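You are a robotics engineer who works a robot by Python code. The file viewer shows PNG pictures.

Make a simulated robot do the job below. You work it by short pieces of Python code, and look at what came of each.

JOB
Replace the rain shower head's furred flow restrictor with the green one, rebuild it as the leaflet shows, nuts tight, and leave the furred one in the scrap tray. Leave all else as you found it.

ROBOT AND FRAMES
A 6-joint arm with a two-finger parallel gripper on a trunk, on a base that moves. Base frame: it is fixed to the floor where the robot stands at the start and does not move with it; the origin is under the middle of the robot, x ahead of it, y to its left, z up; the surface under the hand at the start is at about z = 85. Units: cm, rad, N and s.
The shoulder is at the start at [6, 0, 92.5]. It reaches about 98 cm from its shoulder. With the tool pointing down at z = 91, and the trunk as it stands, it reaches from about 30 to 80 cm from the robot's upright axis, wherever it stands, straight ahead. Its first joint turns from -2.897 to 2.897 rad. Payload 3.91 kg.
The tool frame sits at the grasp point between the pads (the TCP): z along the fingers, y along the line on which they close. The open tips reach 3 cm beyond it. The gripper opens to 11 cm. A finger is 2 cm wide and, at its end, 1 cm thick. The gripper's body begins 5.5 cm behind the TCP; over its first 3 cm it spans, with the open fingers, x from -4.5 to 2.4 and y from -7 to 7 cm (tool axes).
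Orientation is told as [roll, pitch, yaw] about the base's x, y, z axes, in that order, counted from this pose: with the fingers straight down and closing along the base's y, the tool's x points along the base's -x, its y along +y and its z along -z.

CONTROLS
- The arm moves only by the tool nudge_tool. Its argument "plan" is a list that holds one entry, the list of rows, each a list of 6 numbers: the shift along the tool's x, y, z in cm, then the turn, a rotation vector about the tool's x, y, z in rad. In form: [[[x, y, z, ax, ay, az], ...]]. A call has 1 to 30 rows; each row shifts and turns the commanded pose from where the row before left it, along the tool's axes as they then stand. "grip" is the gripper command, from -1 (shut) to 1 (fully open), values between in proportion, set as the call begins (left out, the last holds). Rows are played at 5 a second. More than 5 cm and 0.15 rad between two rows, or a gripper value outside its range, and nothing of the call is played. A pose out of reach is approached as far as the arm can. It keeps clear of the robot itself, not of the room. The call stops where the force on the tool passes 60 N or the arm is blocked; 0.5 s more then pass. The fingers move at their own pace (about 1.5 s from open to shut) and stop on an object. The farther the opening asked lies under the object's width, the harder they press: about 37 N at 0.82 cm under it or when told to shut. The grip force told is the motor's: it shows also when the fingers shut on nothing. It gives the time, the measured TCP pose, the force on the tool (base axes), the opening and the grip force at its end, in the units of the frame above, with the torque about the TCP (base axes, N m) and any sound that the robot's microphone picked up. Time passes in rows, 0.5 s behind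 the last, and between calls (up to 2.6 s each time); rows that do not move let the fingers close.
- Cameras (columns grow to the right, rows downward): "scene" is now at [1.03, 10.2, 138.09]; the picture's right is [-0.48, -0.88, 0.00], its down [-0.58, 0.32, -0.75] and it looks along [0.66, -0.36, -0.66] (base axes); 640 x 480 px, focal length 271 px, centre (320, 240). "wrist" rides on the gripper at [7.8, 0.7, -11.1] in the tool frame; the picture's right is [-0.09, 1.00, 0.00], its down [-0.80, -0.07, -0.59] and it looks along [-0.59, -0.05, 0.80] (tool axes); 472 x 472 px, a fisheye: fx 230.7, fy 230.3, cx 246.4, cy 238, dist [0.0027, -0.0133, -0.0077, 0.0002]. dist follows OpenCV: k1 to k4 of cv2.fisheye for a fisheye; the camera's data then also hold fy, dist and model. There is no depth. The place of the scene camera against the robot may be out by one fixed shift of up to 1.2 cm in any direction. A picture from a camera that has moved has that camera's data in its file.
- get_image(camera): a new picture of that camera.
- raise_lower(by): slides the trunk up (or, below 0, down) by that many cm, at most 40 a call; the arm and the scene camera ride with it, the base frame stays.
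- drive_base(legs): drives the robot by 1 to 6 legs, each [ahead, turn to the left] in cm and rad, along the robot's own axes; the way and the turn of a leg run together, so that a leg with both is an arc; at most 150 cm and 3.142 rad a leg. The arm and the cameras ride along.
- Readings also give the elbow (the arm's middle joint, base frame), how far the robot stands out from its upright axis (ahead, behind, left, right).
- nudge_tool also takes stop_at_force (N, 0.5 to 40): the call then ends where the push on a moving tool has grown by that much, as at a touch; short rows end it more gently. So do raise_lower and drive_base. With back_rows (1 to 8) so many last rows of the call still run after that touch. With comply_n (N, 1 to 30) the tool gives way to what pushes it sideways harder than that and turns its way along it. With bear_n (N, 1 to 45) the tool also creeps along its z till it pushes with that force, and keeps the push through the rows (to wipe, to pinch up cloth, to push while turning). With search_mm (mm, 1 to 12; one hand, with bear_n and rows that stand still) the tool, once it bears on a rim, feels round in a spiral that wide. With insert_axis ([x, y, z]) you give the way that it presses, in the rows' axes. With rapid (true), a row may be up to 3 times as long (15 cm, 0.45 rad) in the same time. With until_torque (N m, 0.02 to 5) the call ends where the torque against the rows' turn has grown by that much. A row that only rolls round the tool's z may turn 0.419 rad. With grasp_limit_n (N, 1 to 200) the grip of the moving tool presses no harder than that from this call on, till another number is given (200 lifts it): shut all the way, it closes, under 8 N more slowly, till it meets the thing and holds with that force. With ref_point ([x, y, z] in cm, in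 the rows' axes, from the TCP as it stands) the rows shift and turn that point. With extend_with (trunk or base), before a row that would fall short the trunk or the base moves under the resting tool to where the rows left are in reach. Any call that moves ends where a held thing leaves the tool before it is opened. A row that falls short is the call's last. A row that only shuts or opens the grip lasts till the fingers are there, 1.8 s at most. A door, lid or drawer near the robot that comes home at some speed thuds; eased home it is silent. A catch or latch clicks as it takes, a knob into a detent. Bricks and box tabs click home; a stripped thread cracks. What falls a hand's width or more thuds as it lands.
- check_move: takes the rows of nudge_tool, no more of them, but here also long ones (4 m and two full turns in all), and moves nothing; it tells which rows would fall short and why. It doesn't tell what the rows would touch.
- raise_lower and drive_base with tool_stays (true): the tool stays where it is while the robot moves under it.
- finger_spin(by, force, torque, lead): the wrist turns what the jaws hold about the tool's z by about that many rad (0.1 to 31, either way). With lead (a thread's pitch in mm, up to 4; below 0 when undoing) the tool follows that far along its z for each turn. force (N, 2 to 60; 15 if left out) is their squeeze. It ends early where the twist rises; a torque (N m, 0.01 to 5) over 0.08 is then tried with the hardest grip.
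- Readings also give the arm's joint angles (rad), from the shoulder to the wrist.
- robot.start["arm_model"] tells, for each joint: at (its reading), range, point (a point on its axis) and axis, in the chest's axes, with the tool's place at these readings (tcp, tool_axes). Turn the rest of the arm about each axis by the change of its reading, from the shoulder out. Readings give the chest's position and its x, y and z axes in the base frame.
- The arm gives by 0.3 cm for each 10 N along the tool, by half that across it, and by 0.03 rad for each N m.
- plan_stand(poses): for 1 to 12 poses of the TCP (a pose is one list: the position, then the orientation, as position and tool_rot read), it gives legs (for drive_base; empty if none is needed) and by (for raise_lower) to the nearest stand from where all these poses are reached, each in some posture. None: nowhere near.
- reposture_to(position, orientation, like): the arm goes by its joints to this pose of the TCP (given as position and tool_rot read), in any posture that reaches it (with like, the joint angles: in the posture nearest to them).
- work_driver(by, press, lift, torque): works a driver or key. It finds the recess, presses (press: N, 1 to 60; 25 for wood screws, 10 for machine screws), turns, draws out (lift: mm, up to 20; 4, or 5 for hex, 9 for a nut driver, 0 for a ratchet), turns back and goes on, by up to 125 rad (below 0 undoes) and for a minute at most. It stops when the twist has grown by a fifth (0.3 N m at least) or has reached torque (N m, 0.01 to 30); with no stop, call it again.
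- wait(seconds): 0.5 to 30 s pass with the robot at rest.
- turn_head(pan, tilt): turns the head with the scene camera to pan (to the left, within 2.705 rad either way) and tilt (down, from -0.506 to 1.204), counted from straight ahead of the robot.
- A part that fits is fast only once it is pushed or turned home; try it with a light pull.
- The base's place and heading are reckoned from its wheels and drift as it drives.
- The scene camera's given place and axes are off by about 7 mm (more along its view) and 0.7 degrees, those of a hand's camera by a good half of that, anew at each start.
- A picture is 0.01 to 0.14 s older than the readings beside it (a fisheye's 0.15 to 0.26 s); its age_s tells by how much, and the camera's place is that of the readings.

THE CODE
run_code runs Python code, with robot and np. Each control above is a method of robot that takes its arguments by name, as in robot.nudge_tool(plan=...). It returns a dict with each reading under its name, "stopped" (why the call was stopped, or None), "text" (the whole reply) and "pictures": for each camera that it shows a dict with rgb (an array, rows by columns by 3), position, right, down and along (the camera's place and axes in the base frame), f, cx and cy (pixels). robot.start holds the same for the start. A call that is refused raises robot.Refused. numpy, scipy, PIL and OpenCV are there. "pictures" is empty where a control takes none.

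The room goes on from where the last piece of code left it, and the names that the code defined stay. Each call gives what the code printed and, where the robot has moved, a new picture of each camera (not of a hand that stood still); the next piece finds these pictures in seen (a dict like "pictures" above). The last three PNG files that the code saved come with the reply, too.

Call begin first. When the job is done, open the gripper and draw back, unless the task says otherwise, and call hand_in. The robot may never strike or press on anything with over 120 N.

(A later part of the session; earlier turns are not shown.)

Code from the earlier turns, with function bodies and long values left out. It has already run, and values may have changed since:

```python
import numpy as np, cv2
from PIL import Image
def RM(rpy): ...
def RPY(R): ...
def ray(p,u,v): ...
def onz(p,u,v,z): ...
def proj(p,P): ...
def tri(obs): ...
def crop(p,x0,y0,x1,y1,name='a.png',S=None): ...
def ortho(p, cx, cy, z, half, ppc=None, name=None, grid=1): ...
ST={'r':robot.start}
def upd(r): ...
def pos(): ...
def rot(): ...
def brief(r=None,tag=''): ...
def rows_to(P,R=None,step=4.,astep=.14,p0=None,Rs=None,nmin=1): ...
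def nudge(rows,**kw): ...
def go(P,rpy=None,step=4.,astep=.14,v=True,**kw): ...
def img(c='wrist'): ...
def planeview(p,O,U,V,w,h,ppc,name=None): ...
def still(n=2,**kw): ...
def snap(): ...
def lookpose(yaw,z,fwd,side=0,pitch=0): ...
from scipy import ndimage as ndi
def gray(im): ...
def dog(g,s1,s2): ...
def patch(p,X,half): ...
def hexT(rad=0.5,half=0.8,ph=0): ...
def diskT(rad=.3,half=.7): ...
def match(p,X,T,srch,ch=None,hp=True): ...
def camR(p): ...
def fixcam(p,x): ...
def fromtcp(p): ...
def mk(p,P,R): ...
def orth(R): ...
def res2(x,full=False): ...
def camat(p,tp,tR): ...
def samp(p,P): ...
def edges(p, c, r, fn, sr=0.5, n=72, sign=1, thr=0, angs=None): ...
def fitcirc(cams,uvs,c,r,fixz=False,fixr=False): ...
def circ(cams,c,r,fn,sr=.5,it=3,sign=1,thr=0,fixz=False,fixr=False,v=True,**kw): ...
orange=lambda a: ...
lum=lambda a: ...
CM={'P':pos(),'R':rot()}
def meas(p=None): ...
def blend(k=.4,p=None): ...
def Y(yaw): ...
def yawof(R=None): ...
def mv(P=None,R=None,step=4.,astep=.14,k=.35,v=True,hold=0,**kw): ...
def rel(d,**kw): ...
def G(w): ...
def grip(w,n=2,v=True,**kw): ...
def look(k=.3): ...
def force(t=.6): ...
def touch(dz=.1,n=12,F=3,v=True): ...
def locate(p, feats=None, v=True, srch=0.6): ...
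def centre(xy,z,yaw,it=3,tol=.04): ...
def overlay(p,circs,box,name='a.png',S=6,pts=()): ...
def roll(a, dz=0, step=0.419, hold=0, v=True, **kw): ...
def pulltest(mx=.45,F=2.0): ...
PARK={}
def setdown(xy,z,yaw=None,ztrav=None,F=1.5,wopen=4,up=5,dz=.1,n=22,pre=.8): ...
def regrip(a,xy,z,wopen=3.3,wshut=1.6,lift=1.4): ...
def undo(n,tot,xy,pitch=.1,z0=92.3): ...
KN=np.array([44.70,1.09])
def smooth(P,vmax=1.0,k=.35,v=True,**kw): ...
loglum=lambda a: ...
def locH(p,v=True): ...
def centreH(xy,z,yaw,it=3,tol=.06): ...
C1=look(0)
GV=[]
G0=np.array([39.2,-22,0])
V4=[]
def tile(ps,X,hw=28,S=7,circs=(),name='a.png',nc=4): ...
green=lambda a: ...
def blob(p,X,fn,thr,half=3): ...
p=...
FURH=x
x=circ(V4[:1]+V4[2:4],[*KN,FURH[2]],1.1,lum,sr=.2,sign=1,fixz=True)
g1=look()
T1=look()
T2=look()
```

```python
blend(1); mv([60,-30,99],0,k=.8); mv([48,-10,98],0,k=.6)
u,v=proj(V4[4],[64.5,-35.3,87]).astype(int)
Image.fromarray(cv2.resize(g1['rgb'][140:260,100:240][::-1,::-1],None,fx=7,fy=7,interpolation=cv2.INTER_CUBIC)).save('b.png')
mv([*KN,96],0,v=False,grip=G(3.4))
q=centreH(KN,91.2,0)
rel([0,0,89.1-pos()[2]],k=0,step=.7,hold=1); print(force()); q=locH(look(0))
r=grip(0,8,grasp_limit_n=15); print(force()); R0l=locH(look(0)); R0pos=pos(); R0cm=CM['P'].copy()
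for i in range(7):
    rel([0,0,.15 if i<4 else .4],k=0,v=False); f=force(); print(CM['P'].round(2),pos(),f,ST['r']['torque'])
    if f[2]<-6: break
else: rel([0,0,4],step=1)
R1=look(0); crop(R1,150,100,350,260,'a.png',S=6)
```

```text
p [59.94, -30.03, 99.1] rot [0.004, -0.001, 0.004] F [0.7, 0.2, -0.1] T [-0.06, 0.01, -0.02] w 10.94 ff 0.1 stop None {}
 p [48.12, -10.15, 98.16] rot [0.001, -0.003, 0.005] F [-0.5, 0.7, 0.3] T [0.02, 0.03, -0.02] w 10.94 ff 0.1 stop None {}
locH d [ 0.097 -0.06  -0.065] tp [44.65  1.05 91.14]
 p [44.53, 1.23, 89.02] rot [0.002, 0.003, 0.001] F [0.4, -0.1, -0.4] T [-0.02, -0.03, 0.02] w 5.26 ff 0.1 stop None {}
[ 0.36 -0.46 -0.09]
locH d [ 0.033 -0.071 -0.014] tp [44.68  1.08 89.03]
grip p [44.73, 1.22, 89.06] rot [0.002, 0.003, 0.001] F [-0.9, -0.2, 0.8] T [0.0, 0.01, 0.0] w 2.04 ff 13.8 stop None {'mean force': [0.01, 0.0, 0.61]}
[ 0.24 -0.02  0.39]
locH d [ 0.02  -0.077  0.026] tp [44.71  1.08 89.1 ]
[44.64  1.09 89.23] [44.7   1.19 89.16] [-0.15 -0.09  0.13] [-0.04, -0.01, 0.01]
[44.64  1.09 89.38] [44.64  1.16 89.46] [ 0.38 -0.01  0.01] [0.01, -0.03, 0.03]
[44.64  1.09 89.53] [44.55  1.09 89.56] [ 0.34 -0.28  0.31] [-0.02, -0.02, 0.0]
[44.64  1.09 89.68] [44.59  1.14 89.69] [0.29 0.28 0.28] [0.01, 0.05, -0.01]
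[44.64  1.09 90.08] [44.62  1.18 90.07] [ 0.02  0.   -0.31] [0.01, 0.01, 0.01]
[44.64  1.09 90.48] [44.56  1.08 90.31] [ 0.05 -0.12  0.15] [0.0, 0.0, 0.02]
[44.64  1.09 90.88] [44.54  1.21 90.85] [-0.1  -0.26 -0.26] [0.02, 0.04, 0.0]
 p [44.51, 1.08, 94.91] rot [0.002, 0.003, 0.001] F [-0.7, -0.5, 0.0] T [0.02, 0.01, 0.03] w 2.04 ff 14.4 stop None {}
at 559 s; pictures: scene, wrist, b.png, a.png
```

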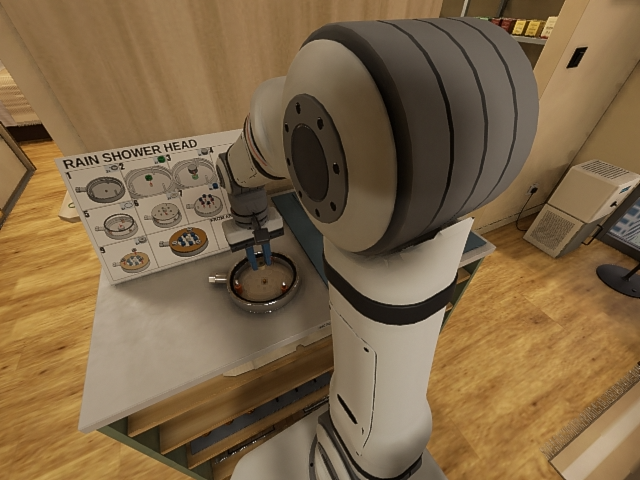

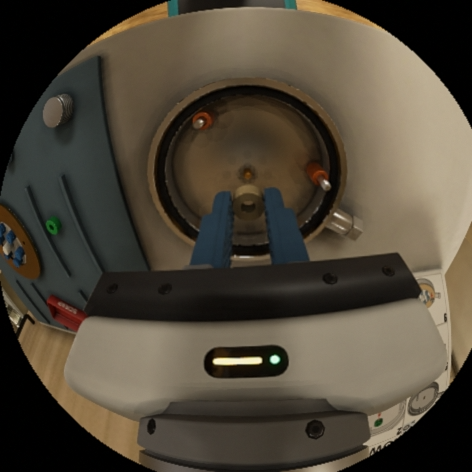

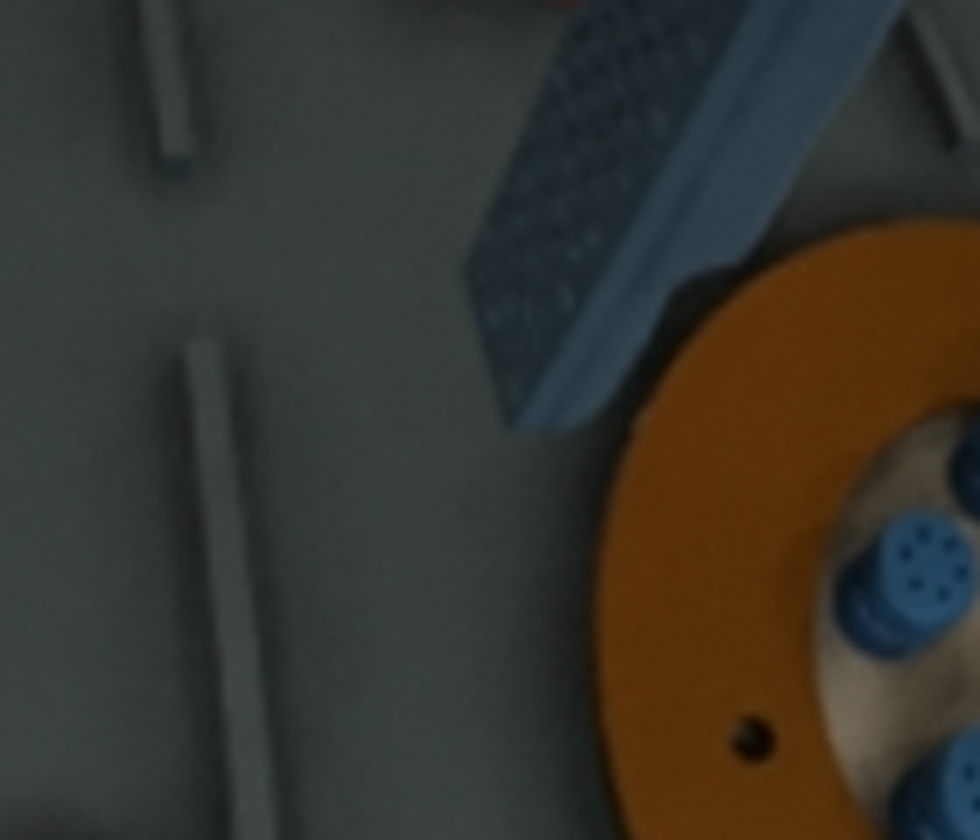

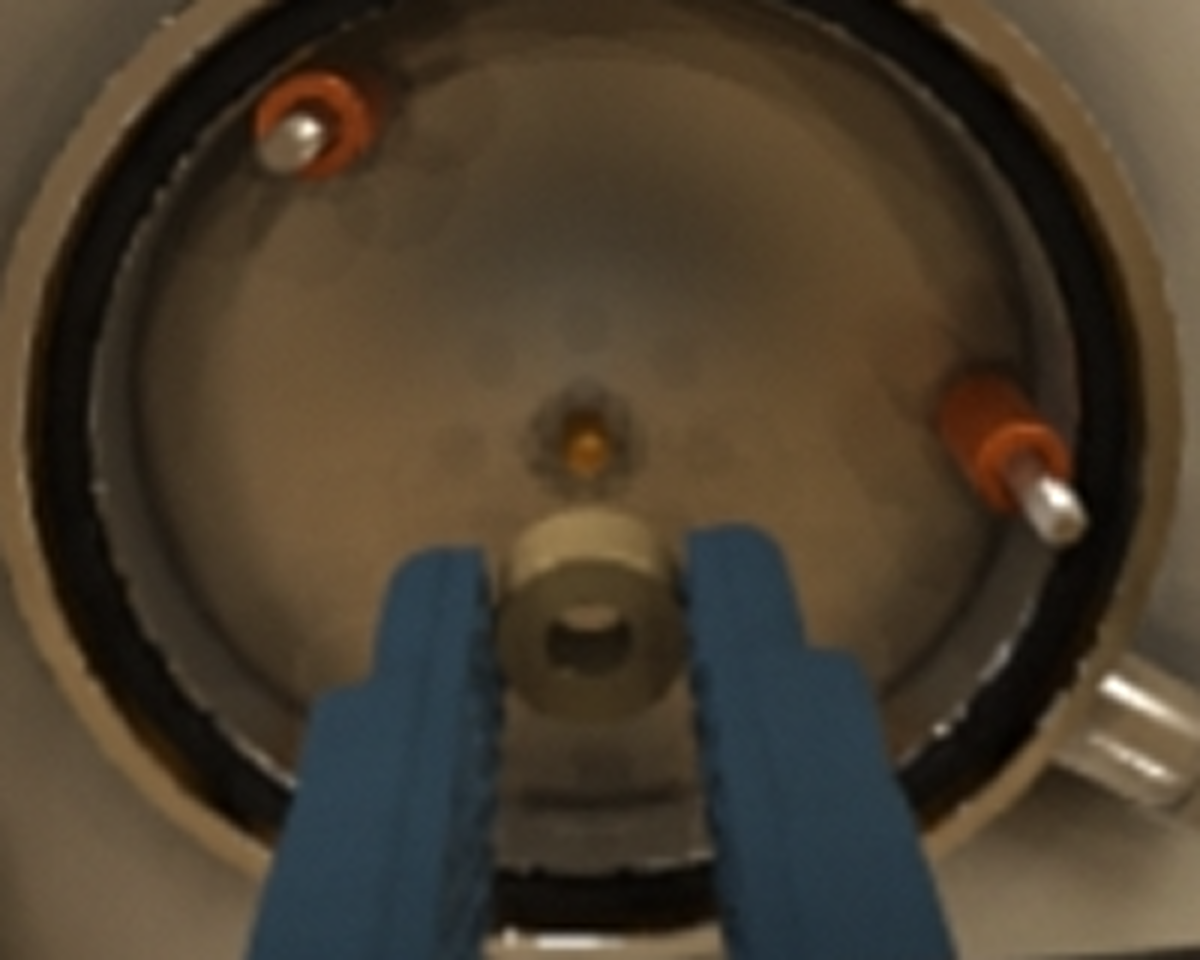

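```python
rel([0,0,2.5],v=False)
mv([52,-24,97],-0.59,v=False); mv([60,-32,95],-0.59,hold=1); T3=look()
Image.fromarray(cv2.resize(T3['rgb'][150:270,170:330][::-1,::-1],None,fx=6,fy=6,interpolation=cv2.INTER_CUBIC)).save('b.png')
u,v=proj(V4[4],[64.5,-35.3,87]).astype(int); print(u,v)
Image.fromarray(cv2.resize(V4[4]['rgb'][v-25:v+25,u-35:u+35][::-1,::-1],None,fx=10,fy=10,interpolation=cv2.INTER_CUBIC)).save('c.png')
print(robot.check_move(plan=[rows_to([67.5,-37.3,93.5],Y(-.59))+[[0,0,4.3,0,0,0]]])['text'])
mv([67.5,-37.3,93.5],-0.59,hold=1); T4=look(); ortho(T4,68,-37.5,88,9,ppc=45,name='a.png')
```

```text
p [59.93, -31.96, 94.9] rot [0.002, -0.003, -0.589] F [-0.6, 0.3, 0.1] T [0.01, 0.02, -0.02] w 2.04 ff 13.6 stop None {}
66 244
every row is in reach
 p [67.55, -37.53, 93.36] rot [-0.001, 0.004, -0.59] F [0.6, 0.3, -0.2] T [0.02, 0.04, 0.01] w 2.04 ff 13.0 stop None {}
at 564 s; pictures: scene, wrist, b.png, c.png, a.png
```

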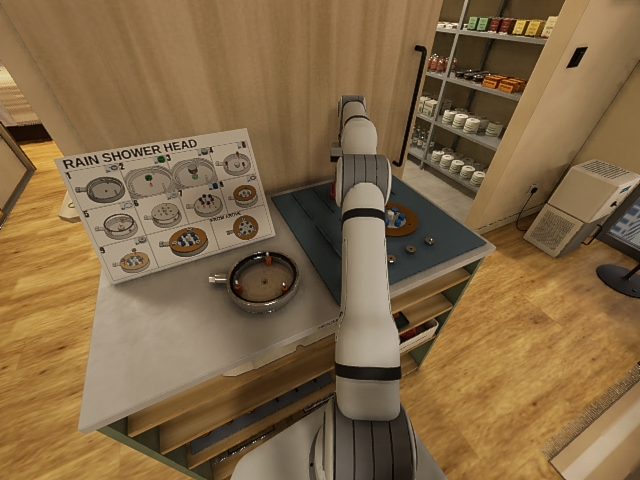

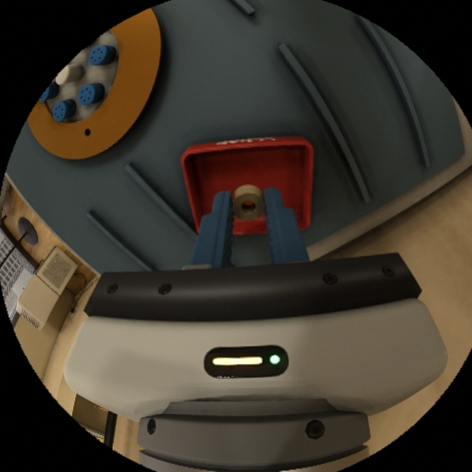

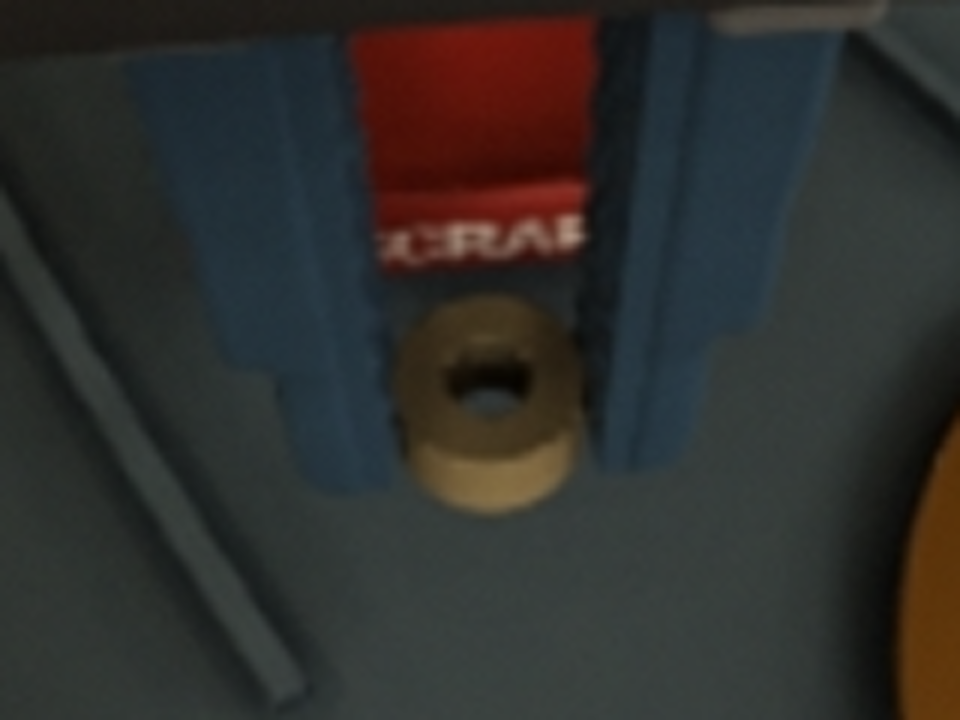

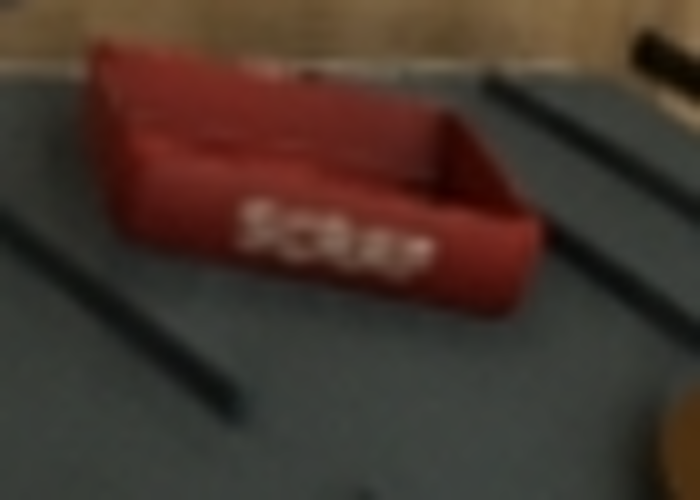

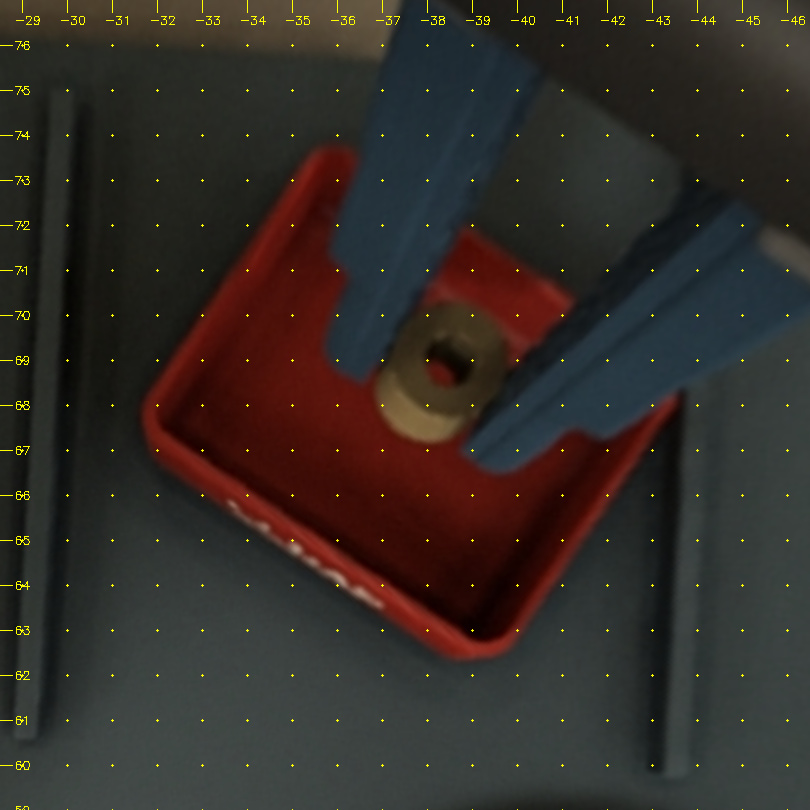

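```python
PARK['fur']=setdown([67.7,-37.4],89.5,-0.59,wopen=3.3,up=4.5,F=1.2,pre=1.0)
T5=look(); crop(T5,150,90,350,260,'a.png',S=5)
mv([60,-32,96],-0.3,v=False,grasp_limit_n=200,grip=1)
# bare pin views, then the green one
V5=[]
mv([50,-12,97],0,v=False)
for i,a in enumerate([(0,94,7.5,0),(0,93.5,0,0),(1.3,94,1,0),(-1.3,94,1,0),(0,95,2,0,-0.5)]):
    P,R=lookpose(*a); mv(P,R,v=False,hold=1); V5.append(locH(look()))
tile(V5,[*KN,86.2],hw=16,S=12,circs=[([*KN,86.6],.35),([*KN,85.55],.35)],name='b.png',nc=3)
```

```text
touch {'P': array([ 67.63, -37.48,  89.78]), 'cm': array([ 67.721 , -37.372 ,  89.5805]), 'yaw': np.float64(-0.5899996640638631), 'w': 2.04} [ 0.03  0.33 -0.01] [-0.22 -0.13  2.43]
 p [67.7, -37.4, 94.05] rot [-0.001, 0.002, -0.59] F [-0.3, 0.4, -0.1] T [-0.01, 0.01, -0.01] w 3.25 ff 0.0 stop None {}
locH d [ 0.055 -0.067 -0.034] tp [51.56  1.07 94.03]
locH d [0.197 0.09  0.016] tp [44.15  1.33 93.6 ]
locH d [ 0.022 -0.102  0.036] tp [44.34  2.1  94.17]
locH d [-0.137  0.119 -0.   ] tp [44.2   0.34 94.08]
locH d [ 0.013 -0.101  0.022] tp [45.96  1.2  95.15]
at 594 s; pictures: scene, wrist, a.png, b.png
```

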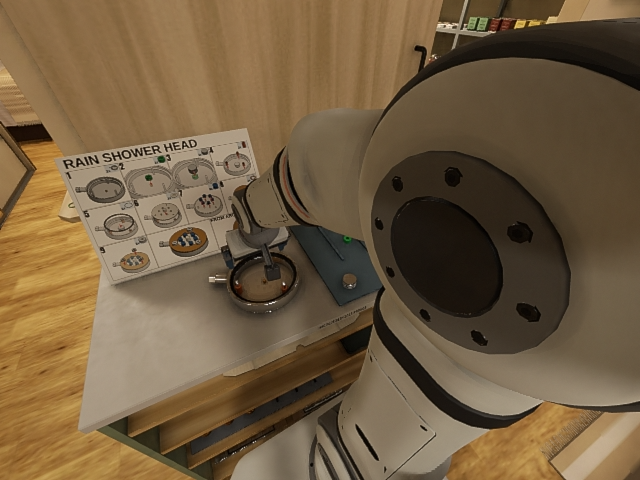

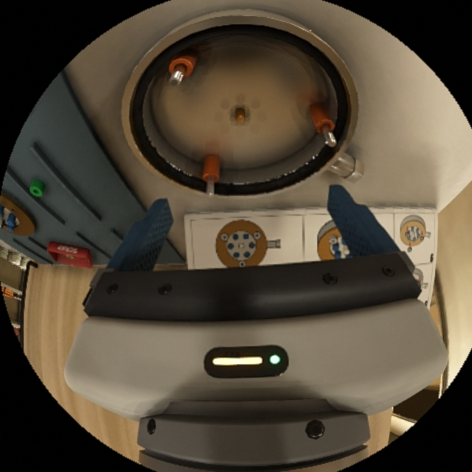

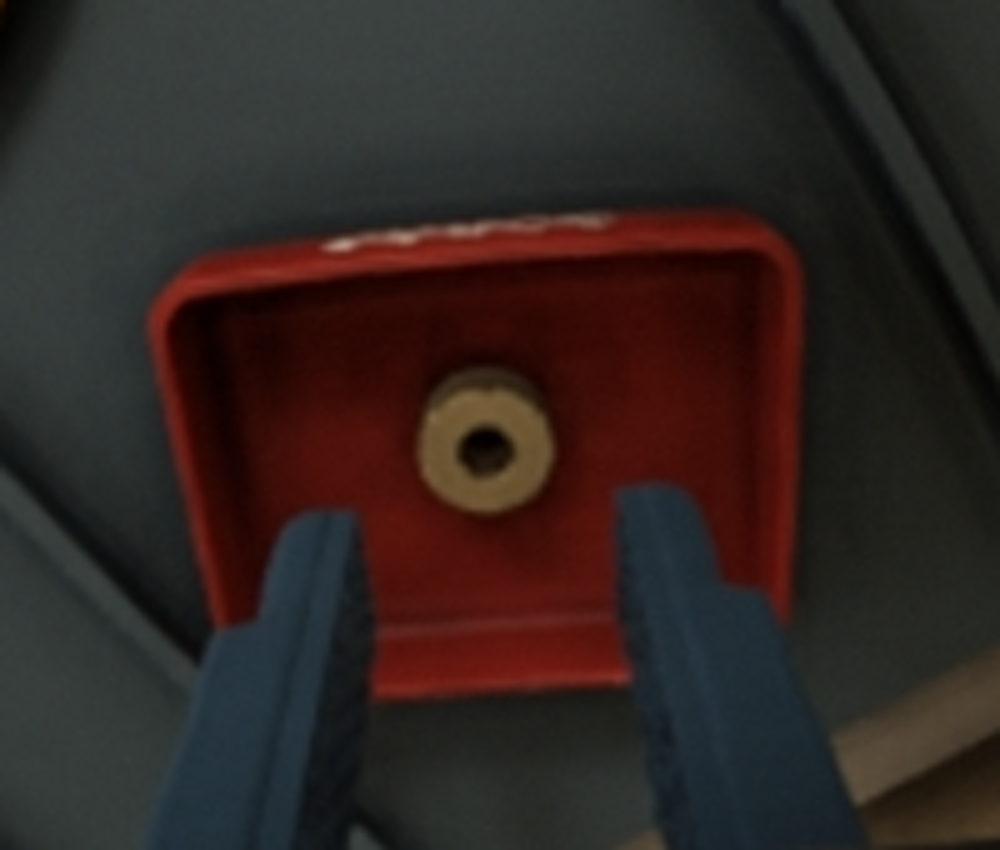

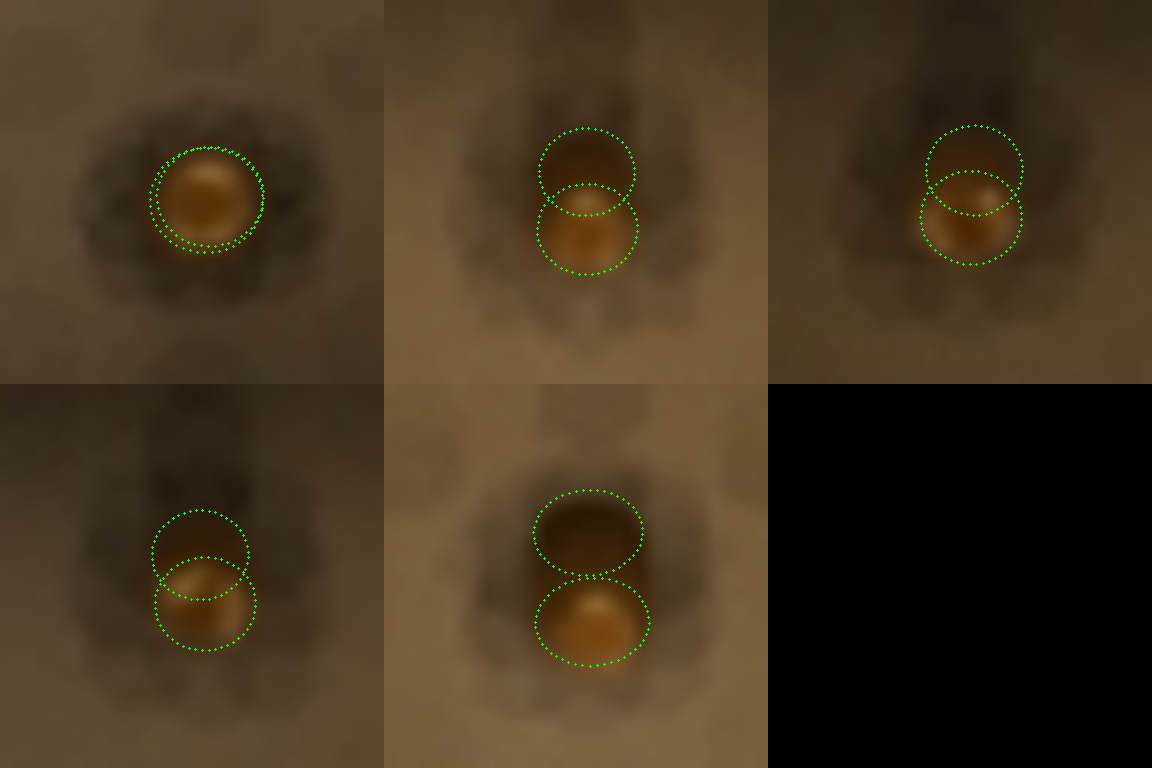

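```python
mv([46,-8,97],0,v=False)
GV=[]
for P,yaw in [([53,-24.7,94],0),([48,-24.7,93.5],0),([47.3,-27,94],-1.57)]:
    mv(P,yaw,v=False,hold=1); GV.append(look()); print(blob(GV[-1],[47,-24,86.3],green,12,half=6))
gc=blob(GV[0],[47,-24,86.8],green,12,half=6)[0]
gl=lambda a:a[...,1]
xg=circ(GV[:1],gc,1.1,green,sr=.3,fixz=True); xh=circ(GV[:1],gc,.46,gl,sr=.2,sign=-1,fixz=True)
grip(3.3,6)
yg=-1.62
mv([*xh[:2],91.2],yg,hold=1); g2=look(0)
gz=86.85
overlay(g2,[([*xh[:2],gz],1.1),([*xh[:2],gz],.46),([*xh[:2],85.6],1.1)],(190,140,310,250),S=8)
```

```text
(array([ 47.39819538, -24.68620063,  86.3       ]), np.float64(1.235075588829683))
(array([ 47.29299558, -24.66832034,  86.3       ]), np.float64(1.2957267500494996))
(array([ 47.30746117, -24.79265136,  86.3       ]), np.float64(1.253550878422563))
[ 47.367 -24.682 188.722   1.172] err 0.01 72
[ 47.314 -24.653  86.8     0.444] err 0.01 72
grip p [47.27, -27.01, 94.05] rot [0.001, -0.001, -1.57] F [-0.3, -0.1, 0.3] T [0.0, 0.0, -0.01] w 3.26 ff 0.1 stop None {'mean force': [0.01, -0.07, -0.16]}
 p [47.31, -24.68, 91.42] rot [0.001, 0.0, -1.623] F [-0.9, 1.3, -0.4] T [0.0, -0.03, 0.0] w 3.26 ff 0.1 stop None {}
at 604 s; pictures: scene, wrist, a.png
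```

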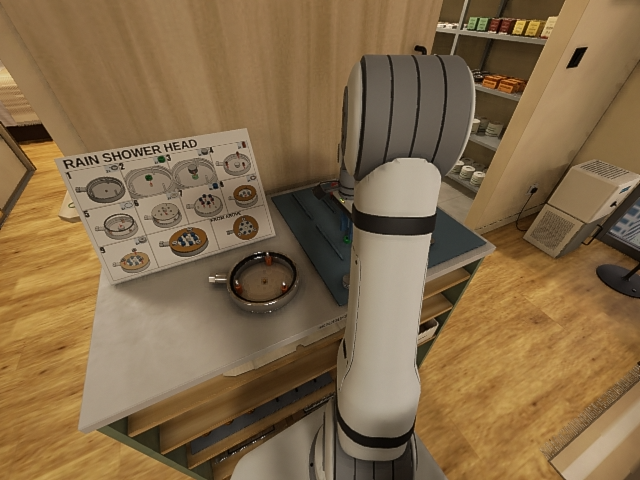

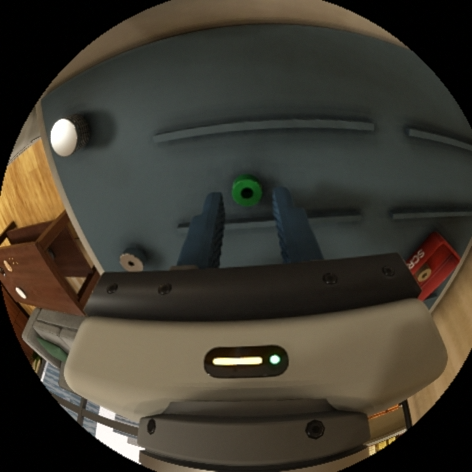

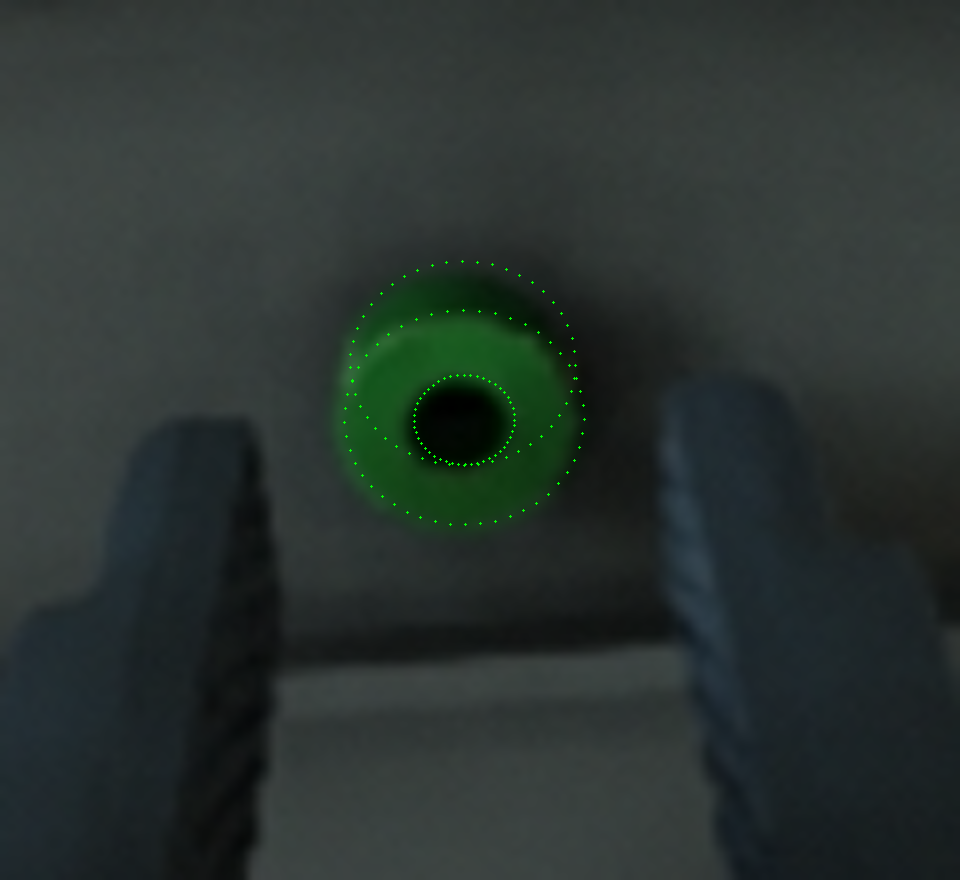

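```python
mv([47.28,-24.7,89.2],yg,hold=1,step=.7,k=.3); print(force())
r=grip(0,8,grasp_limit_n=15); gzgrip=meas(img())[0][2]; print(gzgrip)
rel([0,0,1.5],step=.5,v=False); rel([0,0,5],hold=1); g3=look()
def inhand(p,dz,r,fn,sign,sr=.2,**kw):
    # circle on a held part's top, dz under the TCP; gives its offset in base axes from an upright tool of the same yaw
    q=camat(p,np.zeros(3),Y(0)); x=circ([q],[0,0,-dz],r,fn,sr=sr,sign=sign,fixz=True,**kw); return q,x
q,xo=inhand(g3,gzgrip-86.88,1.1,green,1,sr=.25,angs=np.radians(np.arange(-100,101,5)))
q2,xf=inhand(R1,89.08-86.85,1.1,lum,0,sr=.15,angs=np.radians(np.r_[np.arange(-50,51,5),np.arange(130,231,5)]))
dzg=gzgrip-86.88
a=overlay(q,[([0,0,-dzg],1.1),([0,0,-dzg],.46),([0,0,-dzg-1.28],1.1)],(210,170,290,240),S=9,name=None)
b=overlay(q2,[([0,0,-2.23],1.1),([0,0,-2.23],.46),([0,0,-2.23-1.28],1.1)],(210,170,290,240),S=9,name=None)
Image.fromarray(np.hstack([a,b])).save('a.png')
```

```text
p [47.23, -24.7, 89.26] rot [0.001, 0.002, -1.623] F [0.5, -0.1, 0.1] T [0.02, 0.0, -0.01] w 3.26 ff 0.0 stop None {}
[ 0.13  0.02 -0.29]
grip p [47.27, -24.71, 89.31] rot [0.001, 0.0, -1.623] F [0.3, 0.9, 0.6] T [-0.01, 0.02, 0.0] w 2.09 ff 13.6 stop None {'mean force': [-0.11, -0.06, -0.03]}
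89.30989115447215
 p [47.34, -24.65, 95.58] rot [0.0, 0.002, -1.623] F [-0.1, 1.0, -0.2] T [0.02, -0.02, -0.01] w 2.09 ff 13.5 stop None {}
[ 0.024  0.017 -2.377  1.045] err 0.012 41
[-0.014  0.028 -2.228  1.033] err 0.011 42
at 610 s; pictures: scene, wrist, a.png
```

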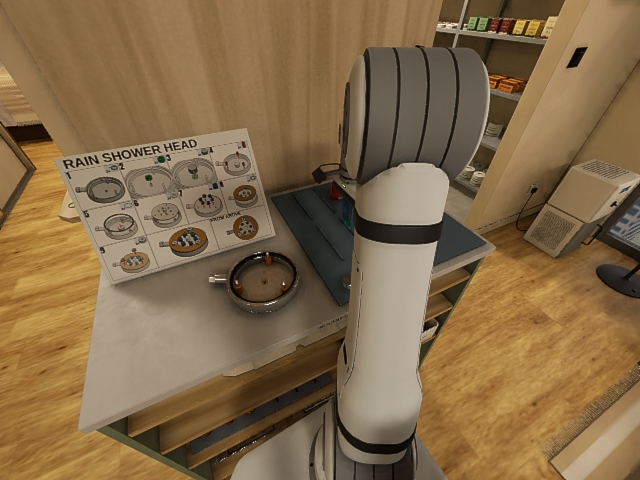

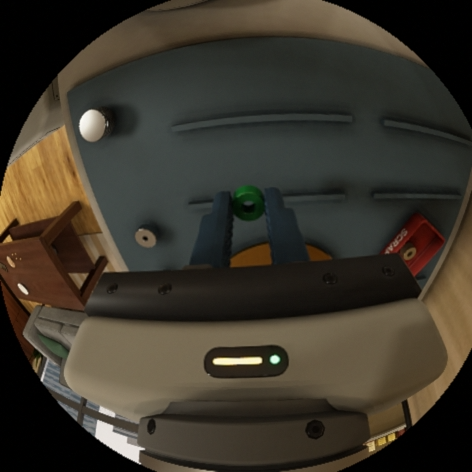

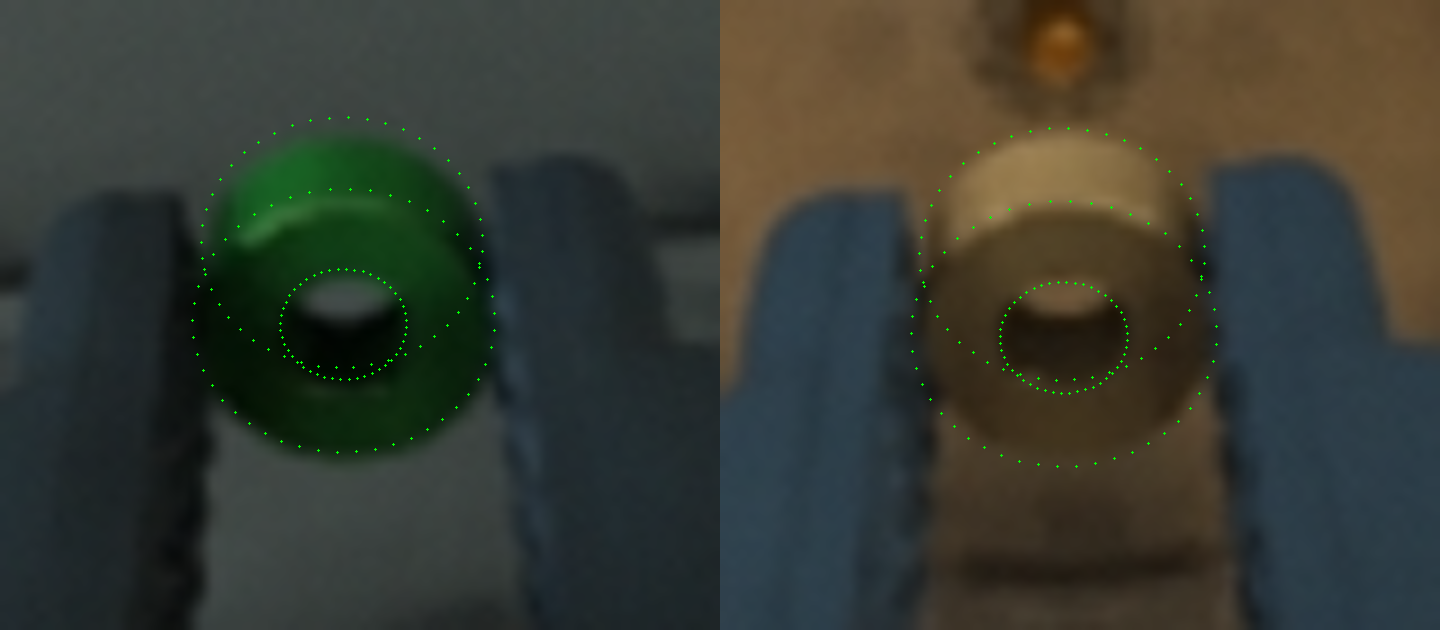

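```python
mv([47,-20,97],-1.2,v=False); mv([*KN,96.5],0,v=False)
tg=np.array([44.65,1.08])
q=centreH(tg,91.0,0,it=4,tol=.05)
def descend(tg,zend,dz=.15,F=2.5,loc=locH,gain=.6,f0=None,zfree=0,v=True):
    f0=force() if f0 is None else f0
    e=np.zeros(2)
    for i in range(40):
        rel([*e,-dz],k=0,v=False); f=force()-f0; q=loc(look(0),v=False)
        if v: print('cm',CM['P'].round(2),'tp',q['tp'].round(2),'z',pos()[2],'f',f.round(1),ST['r']['torque'])
        if f[2]>F or CM['P'][2]<zend: break
        e=(tg-q['tp'][:2])*gain if q['tp'][2]>zfree else np.zeros(2)
        e=np.where(abs(e)>.025,e,0)
    return q,f
q,f=descend(tg,88.9,zfree=90.2)
crop(q,170,120,330,260,'a.png',S=6)
```

```text
locH d [ 0.099 -0.027 -0.095] tp [44.68  1.03 90.89]
cm [44.65  1.07 90.86] tp [44.69  1.01 90.78] z 90.76 f [-0.3  0.5 -0.2] [-0.01, -0.02, 0.02]
cm [44.65  1.11 90.71] tp [44.73  1.11 90.65] z 90.68 f [-0.1  0.4 -0.1] [0.04, 0.0, 0.0]
cm [44.6   1.11 90.56] tp [44.66  1.03 90.49] z 90.51 f [-0.2  0.6  0. ] [-0.01, -0.02, -0.02]
cm [44.6   1.14 90.41] tp [44.72  1.13 90.37] z 90.42 f [ 0.   0.1 -0.2] [0.02, -0.01, -0.02]
cm [44.56  1.11 90.26] tp [44.61  1.02 90.19] z 90.31 f [0.1 0.2 0.1] [0.0, 0.0, -0.03]
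cm [44.56  1.11 90.11] tp [44.66  1.12 90.08] z 90.18 f [0.2 0.2 0.1] [-0.04, 0.03, -0.01]
cm [44.56  1.11 89.96] tp [44.69  1.11 89.89] z 89.94 f [0.6 0.  0.3] [0.0, 0.01, -0.01]
cm [44.56  1.11 89.81] tp [44.69  1.1  89.77] z 89.84 f [ 0.3 -0.   0.2] [-0.01, 0.01, 0.0]
cm [44.56  1.11 89.66] tp [44.68  1.12 89.56] z 89.55 f [ 1.7 -1.5  0.2] [-0.04, -0.05, 0.01]
cm [44.56  1.11 89.51] tp [44.69  1.12 89.48] z 89.46 f [ 2.  -1.5  0.8] [-0.06, -0.07, -0.03]
cm [44.56  1.11 89.36] tp [44.68  1.12 89.26] z 89.26 f [ 2.2 -1.4  0.7] [-0.04, -0.07, -0.02]
cm [44.56  1.11 89.21] tp [44.68  1.11 89.16] z 89.18 f [ 2.5 -1.4  0.9] [-0.07, -0.08, 0.01]
cm [44.56  1.11 89.06] tp [44.68  1.11 89.  ] z 89.04 f [ 2.6 -1.2  2.6] [-0.04, -0.06, -0.02]
at 629 s; pictures: scene, wrist, a.png
```

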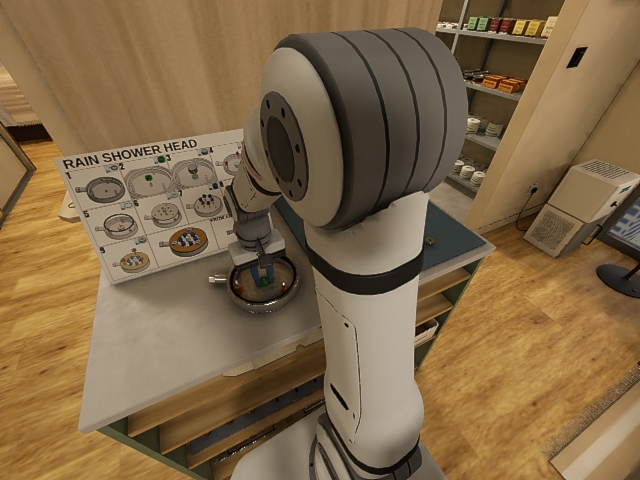

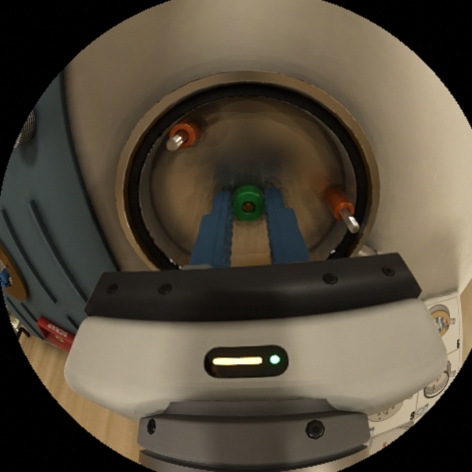

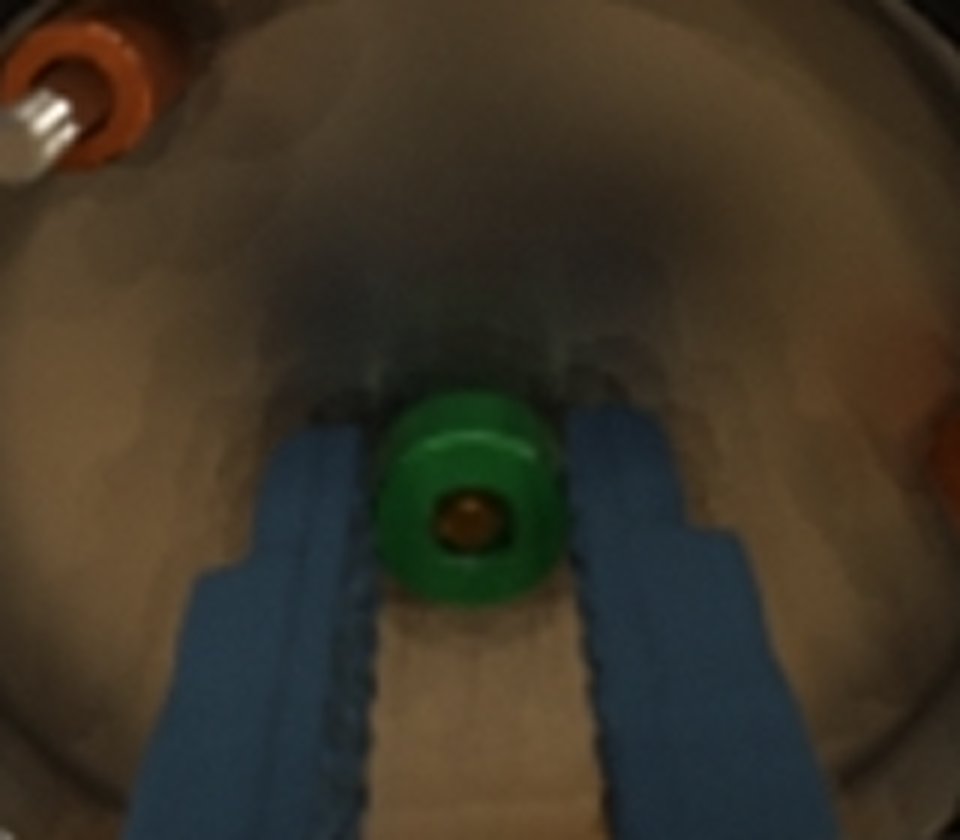

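```python
rel([.07,-.03,-.12],k=0,v=False); print(force(),pos()); rel([0,0,-.1],k=0,v=False); print(force(),pos())
rel([0,0,.15],k=0,v=False)
grip(3.4,5); print(force()); rel([0,0,2],step=.7,k=0,v=False); rel([0,0,3.5],v=False,grasp_limit_n=200)
V6=[]
for i,a in enumerate([(0,94.5,7.5,0),(0,94.5,1,0),(0,96,2,0,-0.5)]):
    P,R=lookpose(*a); mv(P,R,v=False,hold=1,grip=1); V6.append(locH(look()))
x=circ(V6,[*KN,86.85],1.1,green,sr=.2,angs=np.radians(np.arange(-80,81,4)))
x=circ(V6,[*KN,86.85],.46,green,sr=.2,sign=-1)
cs=[([*KN,86.84],.46),([*KN,86.84],1.08),([*KN,85.5],1.08)]
Image.fromarray(np.vstack([tile(V6,[*KN,86.3],circs=cs,name=None,nc=3),tile([V4[0],V4[1],V4[4]],[*KN,86.3],circs=cs,name=None,nc=3)])).save('a.png')
```

```text
[ 0.42 -0.39  6.77] [44.62  1.05 89.04]
[ 0.37 -0.49  8.83] [44.62  1.05 89.04]
grip p [44.61, 1.12, 88.83] rot [-0.001, -0.003, -0.003] F [0.2, 0.3, 0.0] T [0.01, -0.02, 0.0] w 3.4 ff 0.1 stop None {'mean force': [-0.02, -0.22, 0.81]}
[0.15 0.   0.23]
locH d [ 0.011 -0.113 -0.034] tp [51.45  1.14 94.33]
locH d [0.018 0.045 0.078] tp [44.95  1.09 94.36]
locH d [-0.007 -0.008 -0.056] tp [45.98  1.24 96.09]
[44.748  1.116 86.571  1.128] err 0.012 123
[44.689  1.102 86.787  0.338] err 0.01 216
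at 639 s; pictures: scene, wrist, a.png
```

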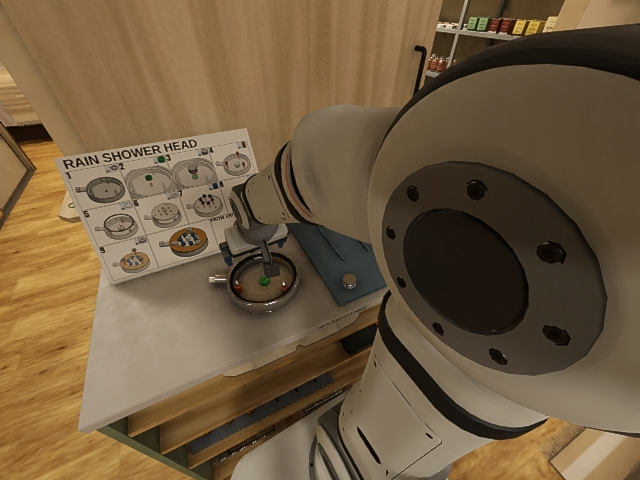

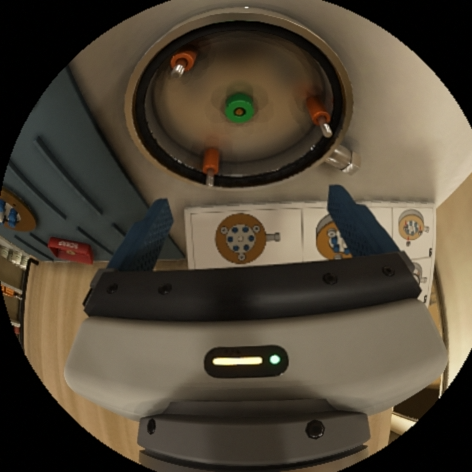

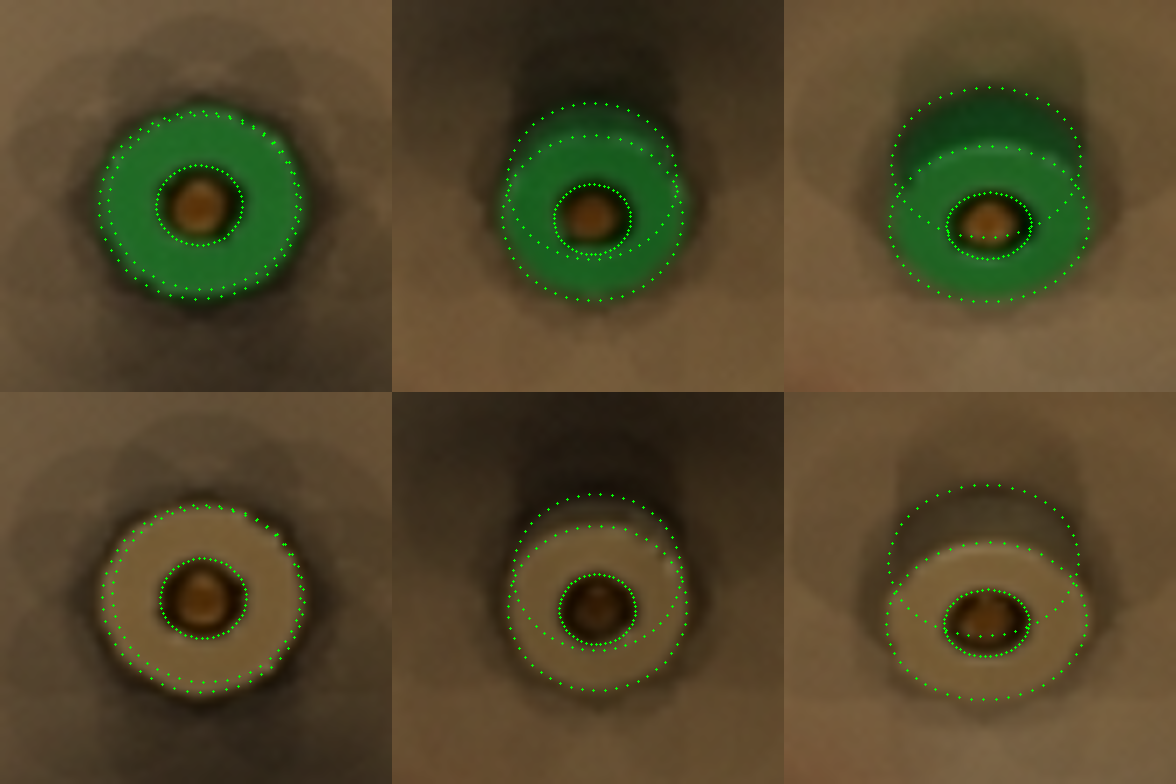

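```python
mv([42,-8,98],0,v=False,grip=G(4.5)); mv([40.5,-16.5,95],0,hold=2); c1=look()
warm=lambda a:(a[...,0]-a[...,2])/(a.sum(-1)+20)*100
b,rb=blob(c1,[34,-16.5,87.6],warm,2,half=4); print(b,rb)
xc=circ([c1],b,1.6,warm,sr=.3,fixz=True)
overlay(c1,[([*xc[:2],87.6],1.6)],(190,60,310,170),S=6,name='b.png')
if np.linalg.norm(xc[:2]-[34,-16.5])<.5:
    mv([*(xc[:2]+[33.97,-16.51])/2,92],0,hold=1)
    rel([0,0,89.55-pos()[2]],step=.8,hold=1,k=.3); print(force())
    r=grip(0,8,grasp_limit_n=12); czg=pos()[2]
    rel([0,0,1.5],step=.5,v=False); rel([0,0,6],hold=1); c2=look()
    dzc=czg-87.6
    qa=camat(c2,np.zeros(3),Y(0)); qb=camat(C1,np.zeros(3),Y(0))
    a=overlay(qa,[([0,0,-dzc],1.6),([0,0,-dzc-2],1.6)],(205,160,295,245),S=8,name=None)
    b=overlay(qb,[([0,0,-1.88],1.6),([0,0,-3.88],1.6)],(205,160,295,245),S=8,name=None)
    Image.fromarray(np.hstack([a,b])).save('a.png')
```

```text
p [40.52, -16.5, 94.81] rot [0.002, 0.0, 0.001] F [0.1, 0.2, 0.5] T [0.01, 0.0, 0.01] w 4.5 ff 0.1 stop None {'mean force': [-0.19, -0.9, -0.12]}
[ 34.16931539 -16.55962954  87.6       ] 1.7119949463856725
[ 34.15  -16.55   87.588   1.695] err 0.013 72
 p [34.03, -16.55, 91.87] rot [0.002, 0.0, -0.001] F [-0.7, 0.3, -0.5] T [0.01, -0.01, 0.02] w 4.5 ff 0.1 stop None {}
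 p [34.25, -16.45, 89.68] rot [0.002, 0.002, -0.001] F [-0.6, 0.0, -0.1] T [0.0, 0.02, -0.01] w 4.5 ff 0.0 stop None {}
[ 0.17  0.02 -0.22]
grip p [34.08, -16.42, 89.81] rot [0.0, 0.0, -0.001] F [-0.5, 0.2, 0.6] T [-0.01, -0.02, 0.01] w 3.15 ff 10.2 stop None {'mean force': [0.03, 0.07, 0.57]}
 p [34.18, -16.5, 97.33] rot [0.0, 0.0, -0.001] F [0.8, 0.3, 0.0] T [-0.01, -0.01, -0.01] w 3.15 ff 10.1 stop None {}
at 649 s; pictures: scene, wrist, b.png, a.png
```

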